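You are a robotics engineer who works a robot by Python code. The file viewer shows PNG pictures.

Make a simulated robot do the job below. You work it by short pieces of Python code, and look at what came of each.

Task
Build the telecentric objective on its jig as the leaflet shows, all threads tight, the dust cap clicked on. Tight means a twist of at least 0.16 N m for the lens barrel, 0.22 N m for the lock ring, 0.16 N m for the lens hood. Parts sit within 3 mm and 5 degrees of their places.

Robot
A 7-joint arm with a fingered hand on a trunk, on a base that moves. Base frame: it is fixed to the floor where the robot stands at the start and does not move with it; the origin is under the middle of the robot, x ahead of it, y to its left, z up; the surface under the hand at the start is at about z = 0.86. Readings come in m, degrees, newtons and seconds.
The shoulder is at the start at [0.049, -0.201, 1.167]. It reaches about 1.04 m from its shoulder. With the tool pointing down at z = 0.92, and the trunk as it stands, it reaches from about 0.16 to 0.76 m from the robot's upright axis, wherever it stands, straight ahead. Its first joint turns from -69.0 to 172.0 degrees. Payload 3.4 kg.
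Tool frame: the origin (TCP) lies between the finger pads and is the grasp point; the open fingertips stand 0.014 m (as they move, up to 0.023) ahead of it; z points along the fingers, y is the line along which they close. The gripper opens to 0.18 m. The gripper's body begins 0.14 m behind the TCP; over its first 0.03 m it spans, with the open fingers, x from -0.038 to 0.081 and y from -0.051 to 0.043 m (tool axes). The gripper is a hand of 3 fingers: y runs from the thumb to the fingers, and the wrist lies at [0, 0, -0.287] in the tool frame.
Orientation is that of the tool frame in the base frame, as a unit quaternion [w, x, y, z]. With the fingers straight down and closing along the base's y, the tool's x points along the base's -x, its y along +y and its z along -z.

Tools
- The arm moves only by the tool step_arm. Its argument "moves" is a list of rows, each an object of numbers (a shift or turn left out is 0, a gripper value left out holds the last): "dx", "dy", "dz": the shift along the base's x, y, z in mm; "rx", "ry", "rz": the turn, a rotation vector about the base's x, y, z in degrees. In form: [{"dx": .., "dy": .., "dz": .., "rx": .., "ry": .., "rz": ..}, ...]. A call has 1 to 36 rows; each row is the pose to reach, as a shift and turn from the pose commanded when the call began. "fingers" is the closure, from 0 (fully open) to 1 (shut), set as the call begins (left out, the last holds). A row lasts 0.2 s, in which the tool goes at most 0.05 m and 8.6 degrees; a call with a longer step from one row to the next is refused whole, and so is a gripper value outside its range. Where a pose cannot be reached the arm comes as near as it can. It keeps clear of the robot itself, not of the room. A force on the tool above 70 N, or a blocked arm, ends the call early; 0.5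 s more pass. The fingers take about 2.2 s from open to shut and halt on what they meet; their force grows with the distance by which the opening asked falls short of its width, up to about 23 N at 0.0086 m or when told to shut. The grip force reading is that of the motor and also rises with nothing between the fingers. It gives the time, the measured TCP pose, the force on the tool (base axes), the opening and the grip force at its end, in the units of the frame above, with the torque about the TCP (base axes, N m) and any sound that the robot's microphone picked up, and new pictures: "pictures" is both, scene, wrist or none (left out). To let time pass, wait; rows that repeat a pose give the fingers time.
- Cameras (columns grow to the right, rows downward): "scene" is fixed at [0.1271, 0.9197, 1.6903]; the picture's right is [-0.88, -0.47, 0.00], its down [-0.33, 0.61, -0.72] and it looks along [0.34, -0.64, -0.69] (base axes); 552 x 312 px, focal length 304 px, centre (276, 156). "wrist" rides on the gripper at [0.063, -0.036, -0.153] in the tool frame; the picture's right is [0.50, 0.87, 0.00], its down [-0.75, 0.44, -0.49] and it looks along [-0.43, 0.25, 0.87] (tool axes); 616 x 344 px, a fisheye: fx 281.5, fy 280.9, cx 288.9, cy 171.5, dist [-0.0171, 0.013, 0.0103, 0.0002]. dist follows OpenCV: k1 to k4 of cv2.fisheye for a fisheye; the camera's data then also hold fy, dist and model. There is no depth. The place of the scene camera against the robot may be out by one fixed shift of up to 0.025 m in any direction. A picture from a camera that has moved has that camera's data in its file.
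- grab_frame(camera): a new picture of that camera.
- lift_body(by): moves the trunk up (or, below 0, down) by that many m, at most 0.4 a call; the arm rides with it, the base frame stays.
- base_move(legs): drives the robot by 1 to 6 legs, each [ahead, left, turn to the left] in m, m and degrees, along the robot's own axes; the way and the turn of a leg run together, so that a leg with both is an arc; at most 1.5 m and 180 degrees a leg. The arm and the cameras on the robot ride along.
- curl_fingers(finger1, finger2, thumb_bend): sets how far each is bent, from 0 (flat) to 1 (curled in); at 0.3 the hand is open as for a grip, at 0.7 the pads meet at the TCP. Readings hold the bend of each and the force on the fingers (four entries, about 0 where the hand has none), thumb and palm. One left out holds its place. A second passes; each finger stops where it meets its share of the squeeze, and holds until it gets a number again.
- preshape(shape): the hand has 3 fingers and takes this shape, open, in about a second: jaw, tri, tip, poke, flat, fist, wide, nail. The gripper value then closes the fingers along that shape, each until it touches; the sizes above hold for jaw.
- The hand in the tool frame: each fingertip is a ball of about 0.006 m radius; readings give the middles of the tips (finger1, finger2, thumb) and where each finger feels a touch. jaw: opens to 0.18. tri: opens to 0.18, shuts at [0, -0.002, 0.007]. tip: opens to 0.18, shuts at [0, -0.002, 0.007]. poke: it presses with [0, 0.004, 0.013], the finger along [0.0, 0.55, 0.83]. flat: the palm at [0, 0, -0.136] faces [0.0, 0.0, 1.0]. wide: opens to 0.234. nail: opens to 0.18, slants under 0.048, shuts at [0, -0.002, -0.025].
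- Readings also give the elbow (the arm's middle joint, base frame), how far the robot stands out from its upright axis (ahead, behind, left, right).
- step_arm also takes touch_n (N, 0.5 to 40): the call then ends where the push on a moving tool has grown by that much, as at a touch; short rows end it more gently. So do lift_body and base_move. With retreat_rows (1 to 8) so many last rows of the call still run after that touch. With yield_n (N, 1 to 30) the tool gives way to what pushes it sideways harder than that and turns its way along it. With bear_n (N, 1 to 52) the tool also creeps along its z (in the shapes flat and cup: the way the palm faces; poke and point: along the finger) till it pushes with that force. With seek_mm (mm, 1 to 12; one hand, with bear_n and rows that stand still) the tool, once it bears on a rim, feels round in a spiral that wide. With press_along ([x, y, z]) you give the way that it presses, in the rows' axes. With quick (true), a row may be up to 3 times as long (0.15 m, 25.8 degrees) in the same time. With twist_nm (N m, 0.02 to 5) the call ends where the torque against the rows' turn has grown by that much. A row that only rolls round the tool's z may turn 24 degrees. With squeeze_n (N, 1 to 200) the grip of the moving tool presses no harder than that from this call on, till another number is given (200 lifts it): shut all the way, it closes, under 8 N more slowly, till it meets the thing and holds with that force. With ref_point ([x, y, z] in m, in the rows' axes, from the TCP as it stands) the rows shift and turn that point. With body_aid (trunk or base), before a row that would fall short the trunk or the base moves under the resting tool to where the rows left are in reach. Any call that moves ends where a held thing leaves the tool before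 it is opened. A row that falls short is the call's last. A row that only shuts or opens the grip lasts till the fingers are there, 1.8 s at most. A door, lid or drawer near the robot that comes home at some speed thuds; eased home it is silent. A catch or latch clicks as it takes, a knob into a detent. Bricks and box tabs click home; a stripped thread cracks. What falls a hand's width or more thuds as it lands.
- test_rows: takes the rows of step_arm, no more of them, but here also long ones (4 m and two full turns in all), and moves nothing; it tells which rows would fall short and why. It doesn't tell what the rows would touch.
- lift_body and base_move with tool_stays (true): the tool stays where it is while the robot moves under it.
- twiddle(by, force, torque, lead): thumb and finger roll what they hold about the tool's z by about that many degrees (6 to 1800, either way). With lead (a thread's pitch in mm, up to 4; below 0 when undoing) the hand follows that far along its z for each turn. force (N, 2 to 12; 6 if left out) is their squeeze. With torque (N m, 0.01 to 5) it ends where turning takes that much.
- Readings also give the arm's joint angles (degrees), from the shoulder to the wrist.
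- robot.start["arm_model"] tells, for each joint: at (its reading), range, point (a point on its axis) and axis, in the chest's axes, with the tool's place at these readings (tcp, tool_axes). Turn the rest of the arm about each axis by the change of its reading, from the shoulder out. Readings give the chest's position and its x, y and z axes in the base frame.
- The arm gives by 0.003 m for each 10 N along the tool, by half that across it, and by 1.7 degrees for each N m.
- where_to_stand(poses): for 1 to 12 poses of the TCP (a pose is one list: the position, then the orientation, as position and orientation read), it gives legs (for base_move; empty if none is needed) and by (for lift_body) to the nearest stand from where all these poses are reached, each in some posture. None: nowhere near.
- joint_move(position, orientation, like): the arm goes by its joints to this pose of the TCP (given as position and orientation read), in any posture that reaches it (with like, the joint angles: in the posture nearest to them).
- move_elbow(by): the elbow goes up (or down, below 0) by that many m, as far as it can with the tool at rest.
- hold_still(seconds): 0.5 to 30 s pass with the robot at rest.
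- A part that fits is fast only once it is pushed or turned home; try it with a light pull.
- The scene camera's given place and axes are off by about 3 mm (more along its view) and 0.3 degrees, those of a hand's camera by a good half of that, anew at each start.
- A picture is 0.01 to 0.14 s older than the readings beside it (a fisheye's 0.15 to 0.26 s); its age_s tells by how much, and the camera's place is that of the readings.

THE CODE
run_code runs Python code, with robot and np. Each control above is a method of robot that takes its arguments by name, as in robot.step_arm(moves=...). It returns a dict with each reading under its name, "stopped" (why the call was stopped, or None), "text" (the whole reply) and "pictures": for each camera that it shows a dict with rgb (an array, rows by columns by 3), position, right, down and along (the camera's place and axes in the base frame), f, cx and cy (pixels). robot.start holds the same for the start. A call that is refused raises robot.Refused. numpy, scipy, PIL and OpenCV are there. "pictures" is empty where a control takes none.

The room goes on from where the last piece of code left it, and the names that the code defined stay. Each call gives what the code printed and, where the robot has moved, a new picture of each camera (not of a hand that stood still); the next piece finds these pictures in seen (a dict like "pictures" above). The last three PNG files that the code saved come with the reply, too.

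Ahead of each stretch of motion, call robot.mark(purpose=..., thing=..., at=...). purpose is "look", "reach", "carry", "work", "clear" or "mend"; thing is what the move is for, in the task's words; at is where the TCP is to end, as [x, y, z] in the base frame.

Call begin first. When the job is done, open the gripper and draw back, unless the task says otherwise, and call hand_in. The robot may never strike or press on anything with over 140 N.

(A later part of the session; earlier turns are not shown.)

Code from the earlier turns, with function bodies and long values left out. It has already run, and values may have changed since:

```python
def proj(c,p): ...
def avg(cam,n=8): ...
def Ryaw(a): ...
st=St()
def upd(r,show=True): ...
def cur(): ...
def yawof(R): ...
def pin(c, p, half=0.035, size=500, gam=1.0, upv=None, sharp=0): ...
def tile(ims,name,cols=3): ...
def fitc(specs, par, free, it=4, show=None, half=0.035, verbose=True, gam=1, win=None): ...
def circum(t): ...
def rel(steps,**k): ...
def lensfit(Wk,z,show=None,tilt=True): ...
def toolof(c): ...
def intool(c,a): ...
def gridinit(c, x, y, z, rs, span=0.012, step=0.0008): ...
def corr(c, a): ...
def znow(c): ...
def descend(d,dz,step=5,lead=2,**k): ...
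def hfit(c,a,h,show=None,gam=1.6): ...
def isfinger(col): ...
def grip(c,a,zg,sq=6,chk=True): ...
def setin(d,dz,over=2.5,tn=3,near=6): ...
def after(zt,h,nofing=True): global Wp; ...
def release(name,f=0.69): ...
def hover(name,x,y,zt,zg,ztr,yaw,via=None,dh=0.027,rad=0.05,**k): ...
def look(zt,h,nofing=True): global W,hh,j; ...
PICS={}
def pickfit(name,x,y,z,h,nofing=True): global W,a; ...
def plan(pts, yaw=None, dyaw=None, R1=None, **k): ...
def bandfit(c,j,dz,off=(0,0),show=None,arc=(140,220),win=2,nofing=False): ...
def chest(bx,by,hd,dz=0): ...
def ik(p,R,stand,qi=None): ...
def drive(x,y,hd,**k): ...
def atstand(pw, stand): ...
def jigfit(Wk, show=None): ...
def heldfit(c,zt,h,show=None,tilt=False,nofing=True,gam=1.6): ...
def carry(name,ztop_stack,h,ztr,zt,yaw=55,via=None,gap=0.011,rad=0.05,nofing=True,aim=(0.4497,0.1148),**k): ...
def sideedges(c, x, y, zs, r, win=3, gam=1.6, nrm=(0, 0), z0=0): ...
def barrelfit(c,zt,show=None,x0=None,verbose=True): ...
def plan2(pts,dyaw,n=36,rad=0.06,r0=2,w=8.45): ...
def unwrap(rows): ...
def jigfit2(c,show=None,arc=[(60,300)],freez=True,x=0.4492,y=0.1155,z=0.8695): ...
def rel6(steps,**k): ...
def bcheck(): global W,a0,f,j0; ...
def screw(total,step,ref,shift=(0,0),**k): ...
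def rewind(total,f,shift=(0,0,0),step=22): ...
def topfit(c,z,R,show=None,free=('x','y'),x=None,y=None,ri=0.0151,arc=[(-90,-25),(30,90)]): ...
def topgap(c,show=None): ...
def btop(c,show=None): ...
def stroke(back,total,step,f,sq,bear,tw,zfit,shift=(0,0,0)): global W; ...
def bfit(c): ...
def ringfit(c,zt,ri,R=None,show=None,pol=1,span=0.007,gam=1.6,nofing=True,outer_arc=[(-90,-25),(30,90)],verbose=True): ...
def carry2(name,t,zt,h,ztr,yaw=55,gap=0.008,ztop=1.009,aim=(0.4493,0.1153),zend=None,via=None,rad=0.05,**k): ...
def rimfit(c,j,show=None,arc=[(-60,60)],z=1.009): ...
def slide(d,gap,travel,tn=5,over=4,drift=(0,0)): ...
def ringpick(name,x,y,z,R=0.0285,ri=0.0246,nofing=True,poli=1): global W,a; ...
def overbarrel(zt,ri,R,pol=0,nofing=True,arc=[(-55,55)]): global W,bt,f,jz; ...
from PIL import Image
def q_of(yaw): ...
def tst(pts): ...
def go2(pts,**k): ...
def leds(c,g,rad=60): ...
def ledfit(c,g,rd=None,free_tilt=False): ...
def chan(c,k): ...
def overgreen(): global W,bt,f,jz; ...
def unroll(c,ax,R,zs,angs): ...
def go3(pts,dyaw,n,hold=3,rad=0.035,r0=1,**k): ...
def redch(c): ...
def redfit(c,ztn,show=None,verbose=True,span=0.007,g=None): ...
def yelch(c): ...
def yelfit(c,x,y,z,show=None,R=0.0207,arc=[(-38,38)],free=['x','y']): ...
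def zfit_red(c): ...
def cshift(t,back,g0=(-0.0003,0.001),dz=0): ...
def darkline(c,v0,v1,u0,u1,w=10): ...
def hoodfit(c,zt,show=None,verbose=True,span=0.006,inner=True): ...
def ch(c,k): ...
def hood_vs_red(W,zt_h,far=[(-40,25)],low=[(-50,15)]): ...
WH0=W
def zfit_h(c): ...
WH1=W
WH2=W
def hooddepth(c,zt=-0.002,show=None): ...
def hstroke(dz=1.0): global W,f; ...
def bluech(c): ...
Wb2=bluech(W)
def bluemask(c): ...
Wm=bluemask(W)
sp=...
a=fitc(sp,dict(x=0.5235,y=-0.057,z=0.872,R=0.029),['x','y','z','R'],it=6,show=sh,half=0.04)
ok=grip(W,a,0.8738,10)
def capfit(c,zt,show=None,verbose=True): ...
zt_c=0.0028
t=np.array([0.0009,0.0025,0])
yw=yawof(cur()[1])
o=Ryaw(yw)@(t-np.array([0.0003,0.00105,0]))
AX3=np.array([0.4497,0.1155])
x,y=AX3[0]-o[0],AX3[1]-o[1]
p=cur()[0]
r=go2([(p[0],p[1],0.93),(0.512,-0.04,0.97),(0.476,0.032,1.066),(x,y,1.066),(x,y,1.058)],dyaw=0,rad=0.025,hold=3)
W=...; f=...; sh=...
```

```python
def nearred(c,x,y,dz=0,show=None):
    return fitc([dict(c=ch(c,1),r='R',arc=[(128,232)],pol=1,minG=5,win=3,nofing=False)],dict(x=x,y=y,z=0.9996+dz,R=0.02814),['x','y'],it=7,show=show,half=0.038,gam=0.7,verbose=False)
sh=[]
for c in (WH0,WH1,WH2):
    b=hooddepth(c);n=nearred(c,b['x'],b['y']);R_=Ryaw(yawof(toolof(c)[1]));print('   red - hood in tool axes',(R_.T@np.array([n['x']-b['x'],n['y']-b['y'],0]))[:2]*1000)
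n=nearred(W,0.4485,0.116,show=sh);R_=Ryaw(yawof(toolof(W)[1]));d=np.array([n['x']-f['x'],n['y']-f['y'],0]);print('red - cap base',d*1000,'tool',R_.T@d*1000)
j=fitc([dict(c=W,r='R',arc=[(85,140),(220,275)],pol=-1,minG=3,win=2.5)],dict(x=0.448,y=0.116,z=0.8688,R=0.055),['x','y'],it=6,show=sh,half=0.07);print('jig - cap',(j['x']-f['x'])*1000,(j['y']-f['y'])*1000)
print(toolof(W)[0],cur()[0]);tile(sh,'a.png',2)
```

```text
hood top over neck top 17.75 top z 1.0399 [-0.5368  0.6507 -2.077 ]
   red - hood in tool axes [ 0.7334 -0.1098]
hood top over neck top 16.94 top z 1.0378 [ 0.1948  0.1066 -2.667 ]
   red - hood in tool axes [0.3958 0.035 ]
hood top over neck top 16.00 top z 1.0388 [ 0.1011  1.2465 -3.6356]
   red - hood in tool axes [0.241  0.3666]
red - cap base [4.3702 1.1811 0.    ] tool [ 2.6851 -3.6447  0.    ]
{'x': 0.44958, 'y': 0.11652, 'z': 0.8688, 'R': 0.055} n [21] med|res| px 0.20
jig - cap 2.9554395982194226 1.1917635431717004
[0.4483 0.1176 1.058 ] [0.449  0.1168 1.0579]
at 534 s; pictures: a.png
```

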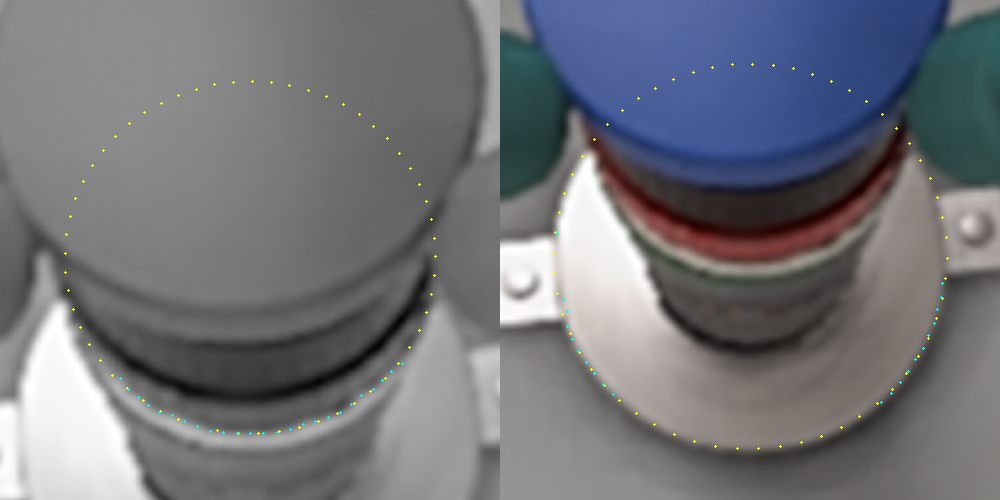

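```python
def redmask(c):
    d=dict(c);im=c['f32'];g=np.clip(60+2.0*(im[...,0]-0.5*(im[...,1]+im[...,2])),0,255);d['f32']=np.repeat(g[...,None],3,2).astype(np.float32);d['rgb']=d['f32'].astype(np.uint8);return d
def grnmask(c):
    d=dict(c);im=c['f32'];g=np.clip(128+4.0*(im[...,1]-0.5*(im[...,0]+im[...,2])),0,255);d['f32']=np.repeat(g[...,None],3,2).astype(np.float32);d['rgb']=d['f32'].astype(np.uint8);return d
def feats(c,x,y,ztop,show=None):
    o={}
    o['redlow']=fitc([dict(c=redmask(c),r='R',arc=[(128,232)],pol=-1,minG=3,win=3,nofing=False)],dict(x=x,y=y,z=0.9996,R=0.02814),['x','y'],it=7,show=show,half=0.038,verbose=False)
    o['whitelow']=fitc([dict(c=ch(c,0),r='R',arc=[(135,225)],pol=-1,minG=3,win=2,nofing=False)],dict(x=o['redlow']['x'],y=o['redlow']['y'],z=0.9885,R=0.0296),['x','y'],it=7,show=show,half=0.038,verbose=False)
    o['hoodlow']=fitc([dict(c=ch(c,0),r='R',arc=[(135,225)],pol=-1,minG=1,win=2.5,nofing=False)],dict(x=o['redlow']['x'],y=o['redlow']['y'],z=ztop-0.0198,R=0.0258),['x','y'],it=7,show=show,half=0.038,verbose=False,gam=0.6)
    return o
for c in (WH0,WH1,WH2):
    b=hooddepth(c);R_=Ryaw(yawof(toolof(c)[1]))
    print('   ',{k:((R_.T@np.array([n['x']-b['x'],n['y']-b['y'],0]))[:2]*1000).round(2) for k,n in feats(c,b['x'],b['y'],b['z']).items()})
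sh=[];R_=Ryaw(yawof(toolof(W)[1]))
for k,n in feats(W,0.450,0.1163,1.0365,sh).items():
    d=np.array([n['x']-f['x'],n['y']-f['y'],0]);print(k,'base',(d*1000).round(2),'tool',(R_.T@d*1000).round(2))
S=avg('scene',20);im,vc=pin(S,(0.4493,0.1153,1.02),0.07);imf=im.astype(float)
for nm,m in (('blue',np.clip(imf[...,2]-imf[...,0]-15,0,None)*(imf[...,2]>imf[...,1]+12)),('red',np.clip(imf[...,0]-imf[...,1]-12,0,None))):
    m=m.copy();m[:,:130]=0;m[:,420:]=0
    if nm=='red': m[:230]=0;m[370:]=0
    if nm=='blue': m[175:]=0
    m=np.minimum(m,35);yy,xx=np.mgrid[:500,:500];print(nm,(m*xx).sum()/m.sum(),(m*yy).sum()/m.sum())
print(proj(vc,[(0.4493,0.1153,1.055),(0.4493,0.1153,1.005),(0.4523,0.1153,1.005),(0.4493,0.1183,1.005)]))
sh.append(im);tile(sh,'a.png',4)
```

```text
hood top over neck top 17.75 top z 1.0399 [-0.5368  0.6507 -2.077 ]
    {'redlow': array([-0.02, -0.23]), 'whitelow': array([0.1 , 0.44]), 'hoodlow': array([ 0.2 , -0.91])}
hood top over neck top 16.94 top z 1.0378 [ 0.1948  0.1066 -2.667 ]
    {'redlow': array([ 0.15, -0.24]), 'whitelow': array([-0.29,  0.63]), 'hoodlow': array([ 1.03, -0.  ])}
hood top over neck top 16.00 top z 1.0388 [ 0.1011  1.2465 -3.6356]
    {'redlow': array([-0.19,  0.15]), 'whitelow': array([-0.69,  0.93]), 'hoodlow': array([ 4.8 , -2.48])}
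redlow base [3.78 0.49 0.  ] tool [ 2.65 -2.74  0.  ]
whitelow base [3.04 1.3  0.  ] tool [ 1.57 -2.9   0.  ]
hoodlow base [3.85 0.31 0.  ] tool [ 2.82 -2.63  0.  ]
blue 294.6266439214375 124.13824870307903
red 286.55279734083877 313.2543752626686
[[250.     149.1573]
 [250.     292.0214]
 [240.1444 289.5725]
 [246.0413 298.1524]]
at 534 s; pictures: a.png
```

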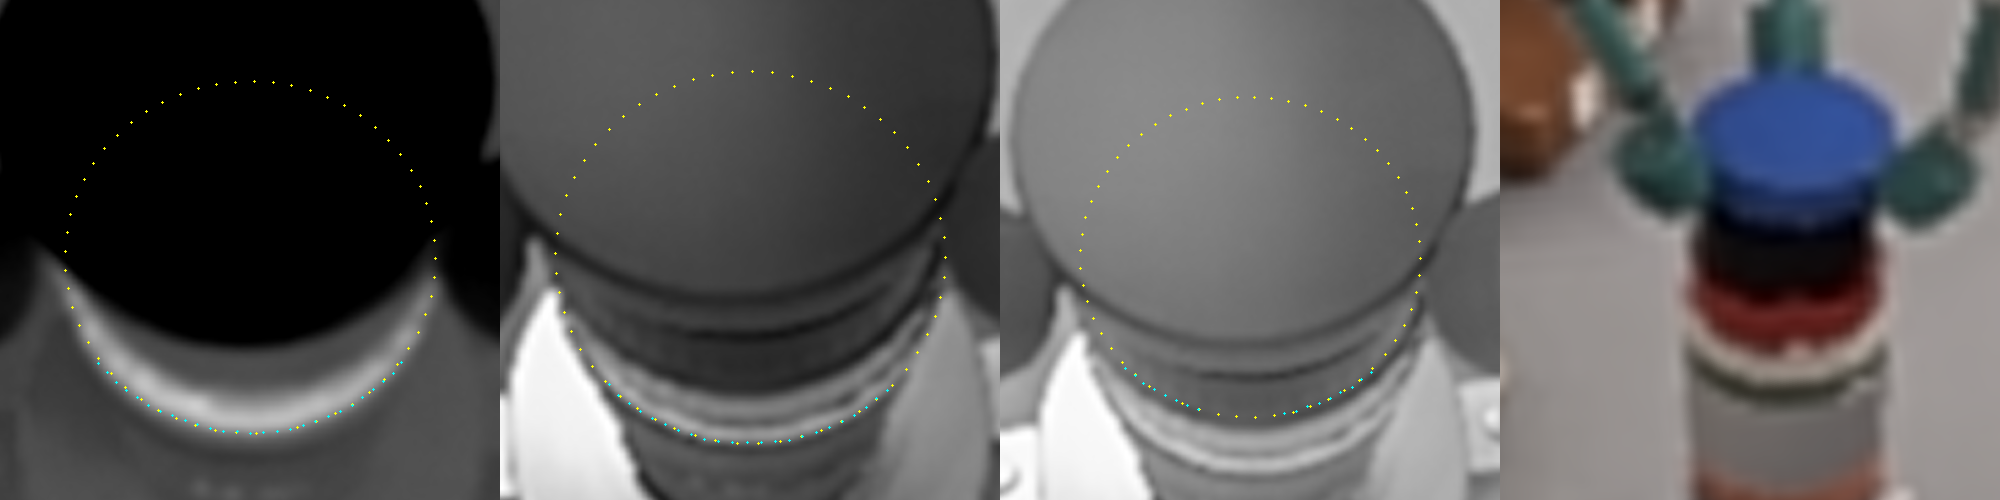

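```python
z0=znow(W)
zs=[1.0,2.2,3.6,5,6.4,7.8,9.2,10.6,12,13.4,14.8,16.2,17.6]
r=rel([(3.0*min(1,(i+1)/2),0.7*min(1,(i+1)/2),-z) for i,z in enumerate(zs)],touch_n=4)
W=avg('wrist',8);print('travel',(z0-znow(W))*1000,znow(W));f=capfit(W,zt_c);R_=Ryaw(yawof(toolof(W)[1]))
for k,n in feats(W,f['x'],f['y'],1.0365).items():
    d=np.array([n['x']-f['x'],n['y']-f['y'],0]);print(k,'base',(d*1000).round(2),'tool',(R_.T@d*1000).round(2))
tile([pin(W,(0.45,0.1158,1.025),0.04,gam=0.6,sharp=1)[0],pin(avg('scene',10),(0.4493,0.1153,1.02),0.07,gam=0.7,sharp=1)[0]],'a.png',2)
```

```text
t 536.1 stop stopped in row 10: the force on the tool changed by as much as was asked; the commanded pose now lies on the row's line, as far along as the tool got p [0.4524 0.116  1.0496] yaw 141.6 tilt [-0.04 -0.11] F [0.9, 0.2, 2.7] T [-0.04, 0.1, 0.0] w 0.0547 g 9.7
   q [101.6, 70.3, -67.1, 126.0, -70.7, 111.8, 14.8] ff [8.9, 9.1, 0.0, 0.1, 8.7, 0.0] tips [[0.0285, 0.0166, 0.0076], [-0.029, 0.0162, 0.0065], [0.0009, -0.0304, 0.0062]]
   | touch: [[0.0257, 0.0159, 0.0072], [-0.0258, 0.0155, 0.0058], [0.0004, -0.0275, 0.0049]]
   | joints allow a turn about the tool's z of: [160.0, -180.0]
   | stopped in row 10: the force on the tool changed by as much as was asked; the commanded pose now lies on the row's line, as far along as the tool got
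travel 8.864202607500538 1.0490625211218099
cap fixed z [0.1241 3.0275 2.8011] scale [0.6934 2.7602 1.7316] base [0.4496 0.1153 1.0457]
redlow base [ 0.26 -0.3   0.  ] tool [0.39 0.07 0.  ]
whitelow base [-0.4   0.57  0.  ] tool [-0.66 -0.2   0.  ]
hoodlow base [ 0.42 -0.36  0.  ] tool [0.55 0.02 0.  ]
at 536 s; pictures: scene, wrist, a.png
```

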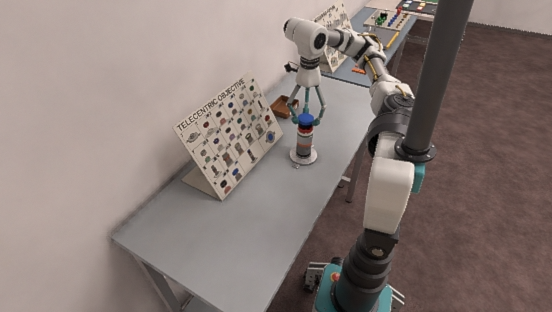

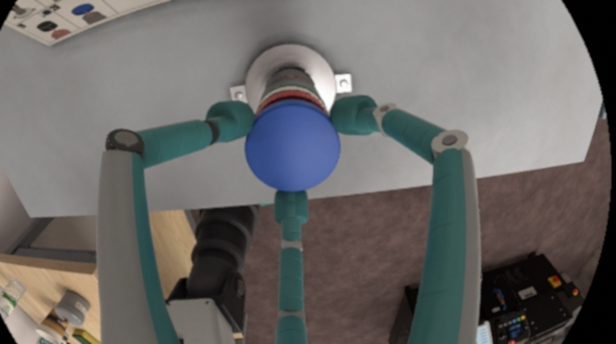

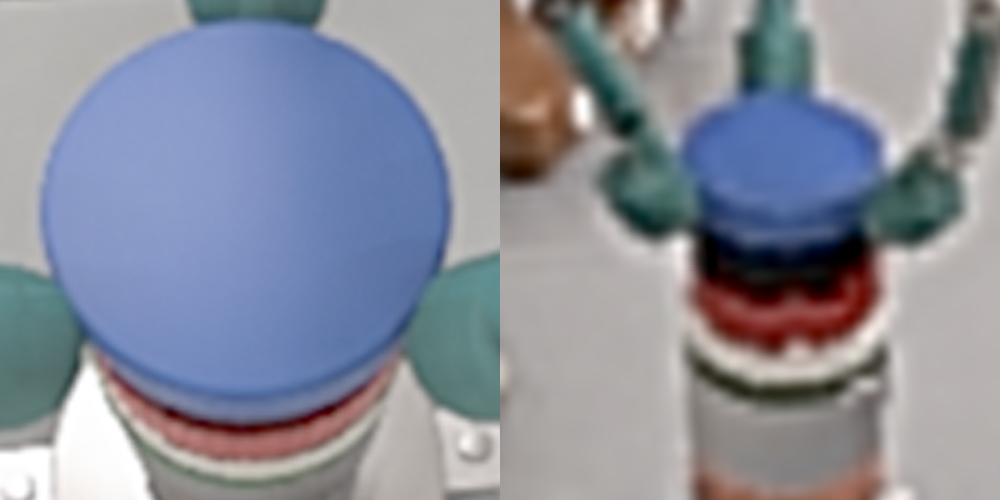

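```python
p=cur()[0];robot.mark(purpose='work',thing='dust cap',at=[float(p[0]),float(p[1]),1.043])
z1=znow(W)
r=upd(robot.step_arm(moves=[dict(dz=-0.7),dict(dz=-1.4),dict(dz=-1.4),dict(dz=-1.4),dict(dz=-1.4)],fingers=1.0,squeeze_n=16))
W=avg('wrist',8);print('sunk',(z1-znow(W))*1000);f=capfit(W,zt_c)
```

```text
t 537.3 stop None p [0.4511 0.1177 1.0477] yaw 141.6 tilt [-0.04 -0.11] F [-1.7, -0.9, 2.0] T [-0.01, 0.09, 0.0] w 0.0545 g 16.0
   q [101.4, 70.4, -67.1, 126.2, -70.8, 111.6, 14.9] ff [14.4, 16.0, 0.0, 0.0, 13.3, 0.0] tips [[0.0285, 0.0166, 0.0076], [-0.029, 0.0174, 0.0057], [0.0004, -0.03, 0.0059]]
   | mean force: [-0.8, -0.76, 2.2]
   | touch: [[0.0247, 0.0161, 0.0053], [-0.0256, 0.0164, 0.0061], [0.0005, -0.0269, 0.0046]]
   | joints allow a turn about the tool's z of: [160.0, -180.0]
sunk 1.3640379350958742
cap fixed z [-0.1466  3.7177  2.8031] scale [0.6238 3.3628 1.4624] base [0.4473 0.1149 1.0449]
at 537 s; pictures: scene, wrist
```

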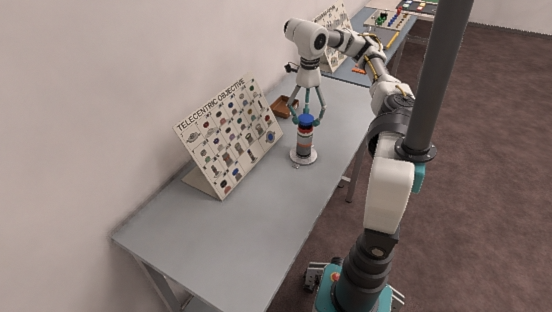

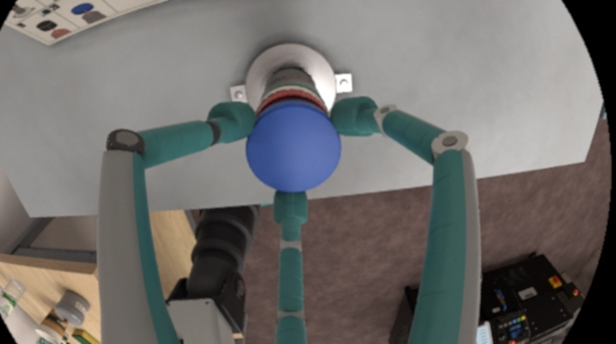

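```python
z1=znow(W)
r=rel([(-0.5*min(1,(i+1)/2),-0.35*min(1,(i+1)/2),-z) for i,z in enumerate(np.arange(0.6,13,1.0))],touch_n=18)
print(r['text'][-500:])
W=avg('wrist',8);print('sunk',(z1-znow(W))*1000,znow(W));f=capfit(W,zt_c)
tile([pin(W,(0.45,0.1158,1.025),0.04,gam=0.6,sharp=1)[0],pin(avg('scene',10),(0.4493,0.1153,1.02),0.07,gam=0.7,sharp=1)[0]],'a.png',2)
```

```text
t 540.3 stop None p [0.4525 0.1169 1.039 ] yaw 141.6 tilt [ 0.07 -0.15] F [-0.8, 1.2, 12.7] T [-0.04, 0.07, -0.02] w 0.0546 g 15.7
   q [100.2, 71.1, -67.4, 126.8, -71.8, 110.7, 14.4] ff [15.5, 16.6, 0.1, 0.0, 14.5, 0.0] tips [[0.0281, 0.0173, 0.0061], [-0.0288, 0.0176, 0.0059], [0.0004, -0.03, 0.0059]]
   | touch: [[0.0262, 0.0156, 0.0057], [-0.0263, 0.0166, 0.0056], [-0.0006, -0.0262, 0.0053]]
   | joints allow a turn about the tool's z of: [160.0, -180.0]
   | heard: snap
2, 0.0156, 0.0057], [-0.0263, 0.0166, 0.0056], [-0.0006, -0.0262, 0.0053]]
joint angles: [100.2, 71.1, -67.4, 126.8, -71.8, 110.7, 14.4]
elbow: [0.3484, -0.19, 1.1944]
joints allow a turn about the tool's z of: [160.0, -180.0]
trunk travel left (down, up): [-0.277, 0.265]
robot x, y, heading: [0.0844, 0.3352, 6.5]
stands out: [0.448, 0.265, 0.257, 0.637]
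chest position: [0.116, 0.3357, 1.1715]
chest axes: [[0.9889, 0.1144, -0.0947], [-0.1146, 0.9934, 0.0039], [0.0945, 0.007, 0.9955]]
heard: snap
sunk 8.479111535379502 1.0392193716513345
cap fixed z [-0.8585  3.9718  2.8035] scale [0.1904 3.9413 0.7416] base [0.447  0.1161 1.0366]
at 540 s; pictures: scene, wrist, a.png
```

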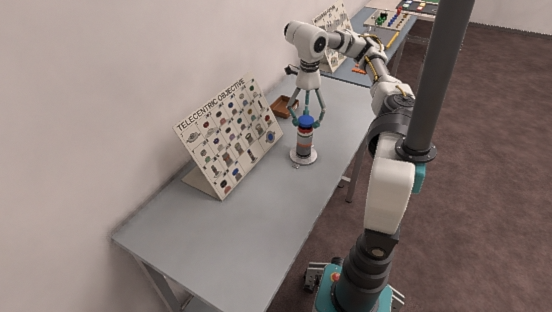

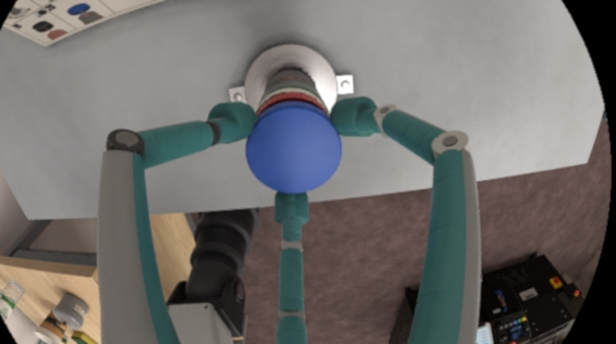

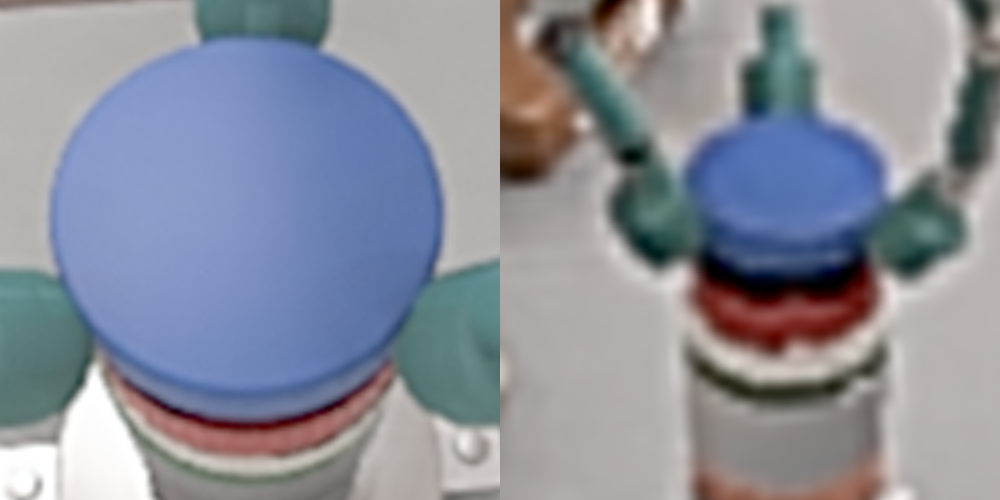

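```python
z2=znow(W)
r=rel([(0,0,z) for z in (2,4,5.3,6,6,6,6)])
W=avg('wrist',8);print('rose',(znow(W)-z2)*1000);f=capfit(W,0.0015)
```

```text
t 541.7 stop None p [0.4522 0.1175 1.0405] yaw 141.6 tilt [-0.04 -0.11] F [-2.6, 1.6, 2.0] T [-0.08, 0.08, -0.02] w 0.0547 g 15.9
   q [100.4, 70.8, -67.2, 126.7, -71.6, 110.9, 14.7] ff [14.4, 17.2, 0.1, 0.0, 14.2, 0.0] tips [[0.0281, 0.0173, 0.0061], [-0.0288, 0.0176, 0.0059], [0.0004, -0.03, 0.0059]]
   | mean force: [-2.35, 1.54, 1.66]
   | touch: [[0.0251, 0.016, 0.0058], [-0.0262, 0.0158, 0.0056], [0.0003, -0.0268, 0.005]]
   | joints allow a turn about the tool's z of: [160.0, -180.0]
rose 1.8517284072847584
cap fixed z [-0.07    3.8667  1.5031] scale [-0.0647  3.8667  1.4933] base [0.4492 0.1151 1.0401]
at 542 s; pictures: scene, wrist
```

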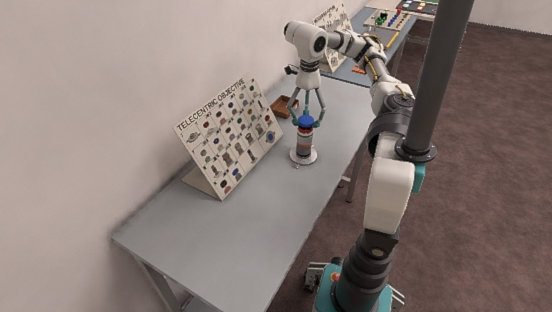

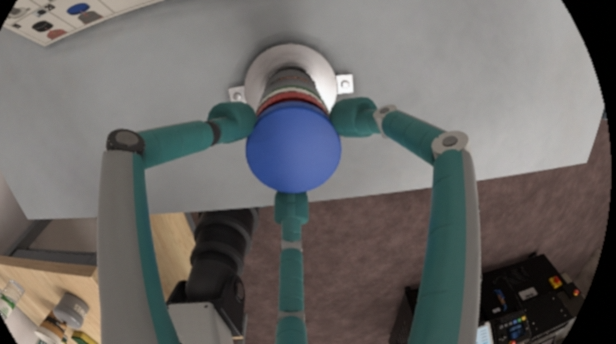

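```python
z3=znow(W)
r=rel([(-0.3,0.2,z) for z in (1.3,2.4,2.4,2.4,2.4)])
W=avg('wrist',8);print('rose',(znow(W)-z3)*1000);f=capfit(W,0.0018)
tile([pin(W,(0.45,0.1158,1.025),0.04,gam=0.6,sharp=1)[0],pin(avg('scene',10),(0.4493,0.1153,1.02),0.07,gam=0.7,sharp=1)[0]],'a.png',2)
```

```text
t 542.8 stop None p [0.4522 0.1173 1.041 ] yaw 141.6 tilt [-0.18 -0.18] F [-2.1, 0.7, -4.9] T [-0.09, 0.09, 0.0] w 0.0545 g 16.0
   q [100.4, 70.8, -67.2, 126.7, -71.5, 111.1, 14.7] ff [14.0, 17.0, 0.0, 0.0, 14.2, 0.0] tips [[0.0281, 0.0173, 0.0061], [-0.0286, 0.018, 0.0065], [0.0004, -0.03, 0.0059]]
   | mean force: [-1.69, 2.13, -3.74]
   | touch: [[0.025, 0.0158, 0.006], [-0.0261, 0.0166, 0.0058], [-0.0004, -0.0272, 0.0052]]
   | joints allow a turn about the tool's z of: [160.0, -180.0]
rose 0.4991634244533305
cap fixed z [-0.1087  3.785   1.8037] scale [-0.2087  3.8469  2.0247] base [0.4493 0.1151 1.0403]
at 543 s; pictures: scene, wrist, a.png
```

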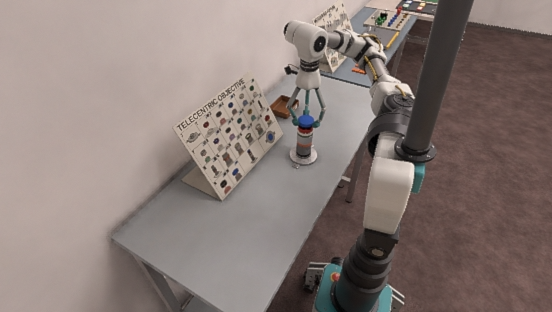

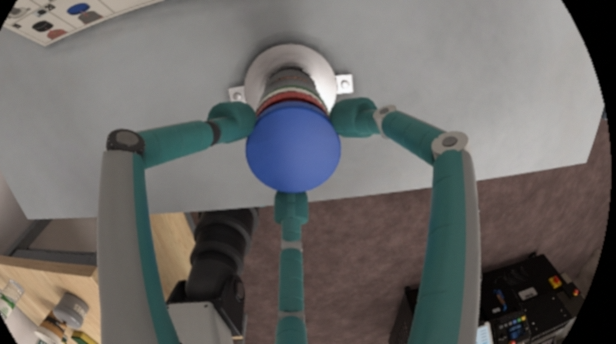

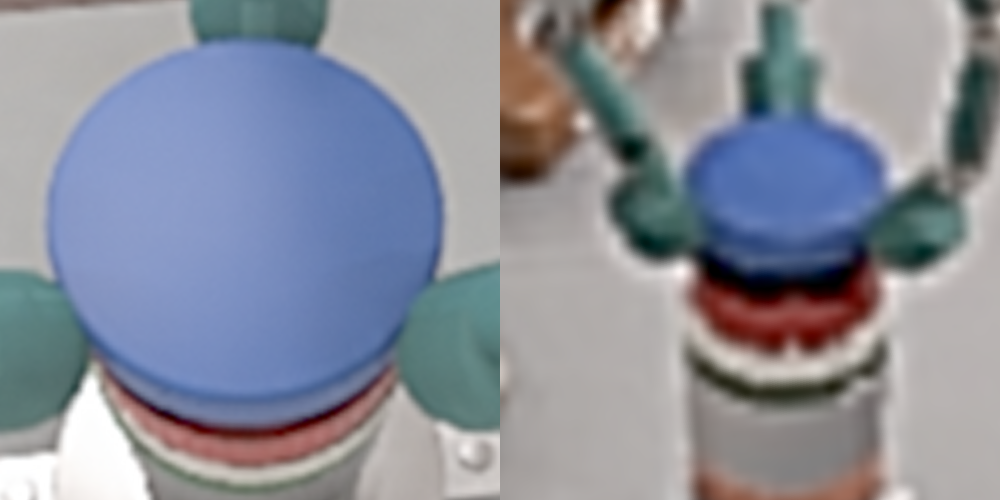

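```python
robot.mark(purpose='clear',thing='dust cap',at=[0.51,-0.06,1.03])
r=upd(robot.step_arm(moves=[dict(dz=-1.0)],fingers=0.54),show=False)
p=cur()[0]
r=go2([(p[0],p[1],1.07),(0.474,0.035,1.068),(0.51,-0.06,1.03)],dyaw=0,rad=0.02,hold=3)
W=avg('wrist',8);S=avg('scene',12)
Image.fromarray(S['rgb']).resize((1104,624),Image.LANCZOS).save('s.png')
tile([pin(W,(0.4495,0.1155,0.96),0.10,sharp=1)[0],pin(S,(0.4493,0.1153,0.96),0.11,gam=0.8,sharp=1)[0]],'a.png',2)
```

```text
t 547.3 stop None p [ 0.5111 -0.0566  1.0297] yaw 141.6 tilt [-0.15 -0.07] F [0.4, 0.1, 0.2] T [-0.04, -0.01, -0.01] w 0.082 g 0.1
   q [95.3, 89.2, -66.7, 109.4, -82.2, 112.1, -23.3] ff [0.0, 0.1, 0.0, 0.0, 0.1, 0.1] tips [[0.0402, 0.0233, 0.0076], [-0.0412, 0.0239, 0.0073], [0.0008, -0.0468, 0.0074]]
   | mean force: [0.32, 0.07, -0.05]
   | joints allow a turn about the tool's z of: [190.0, -140.0]
at 547 s; pictures: scene, wrist, s.png, a.png
```

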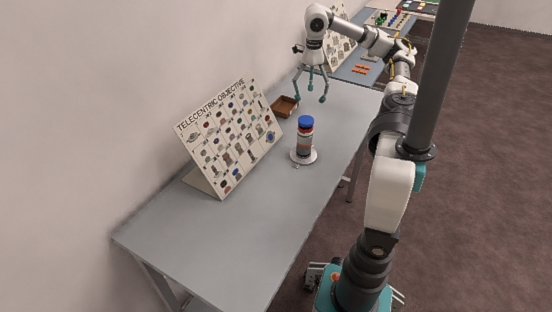

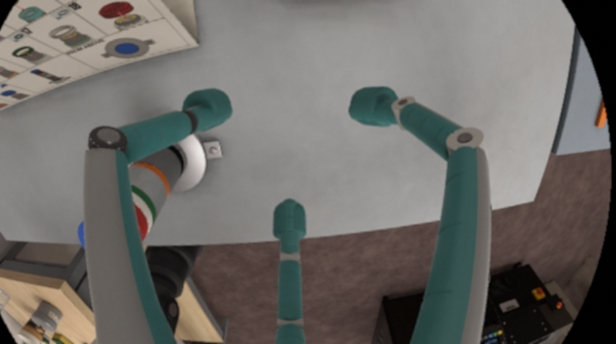

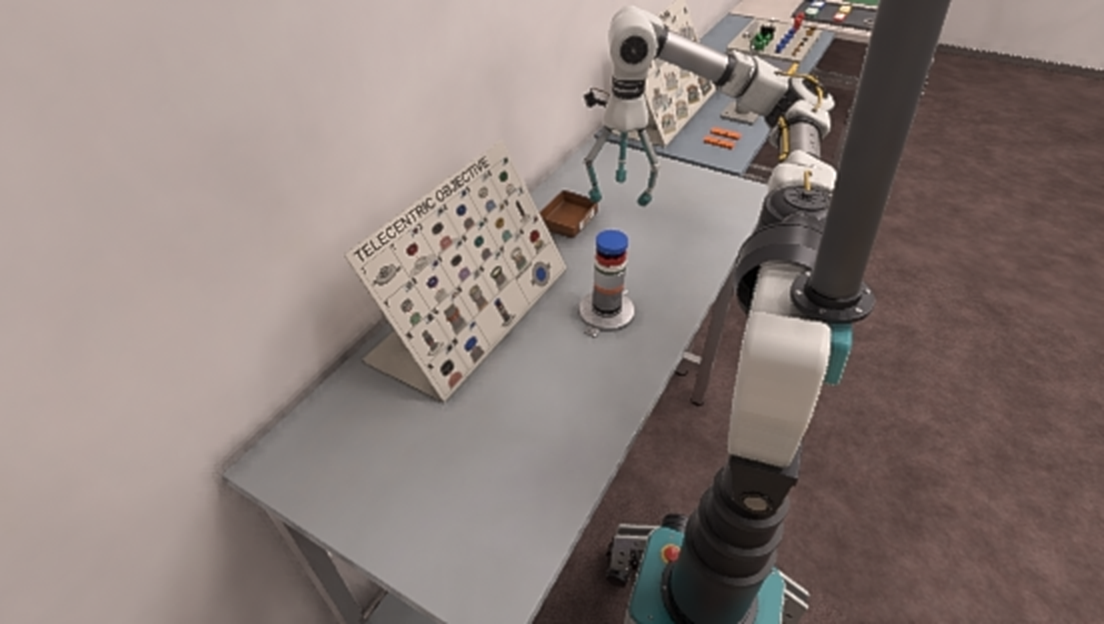

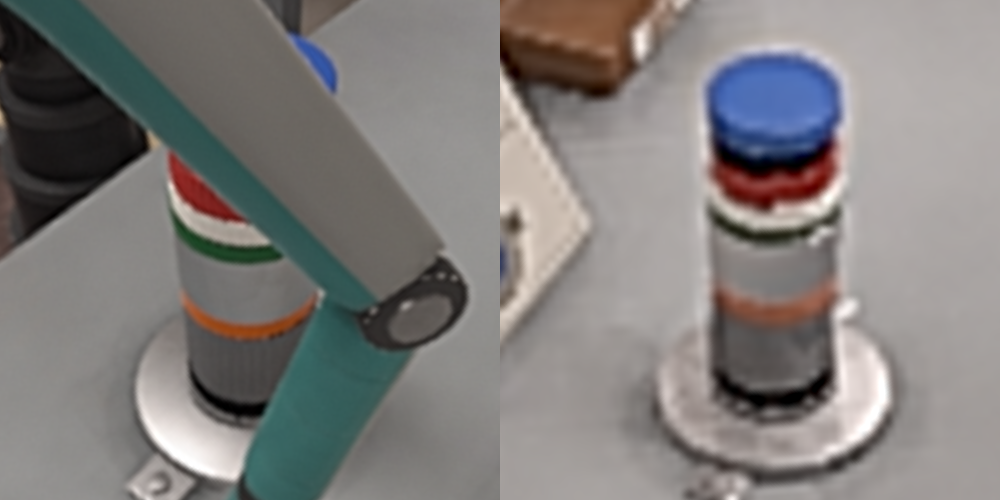

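Request:
hand_in()

```text
Handed in.
```

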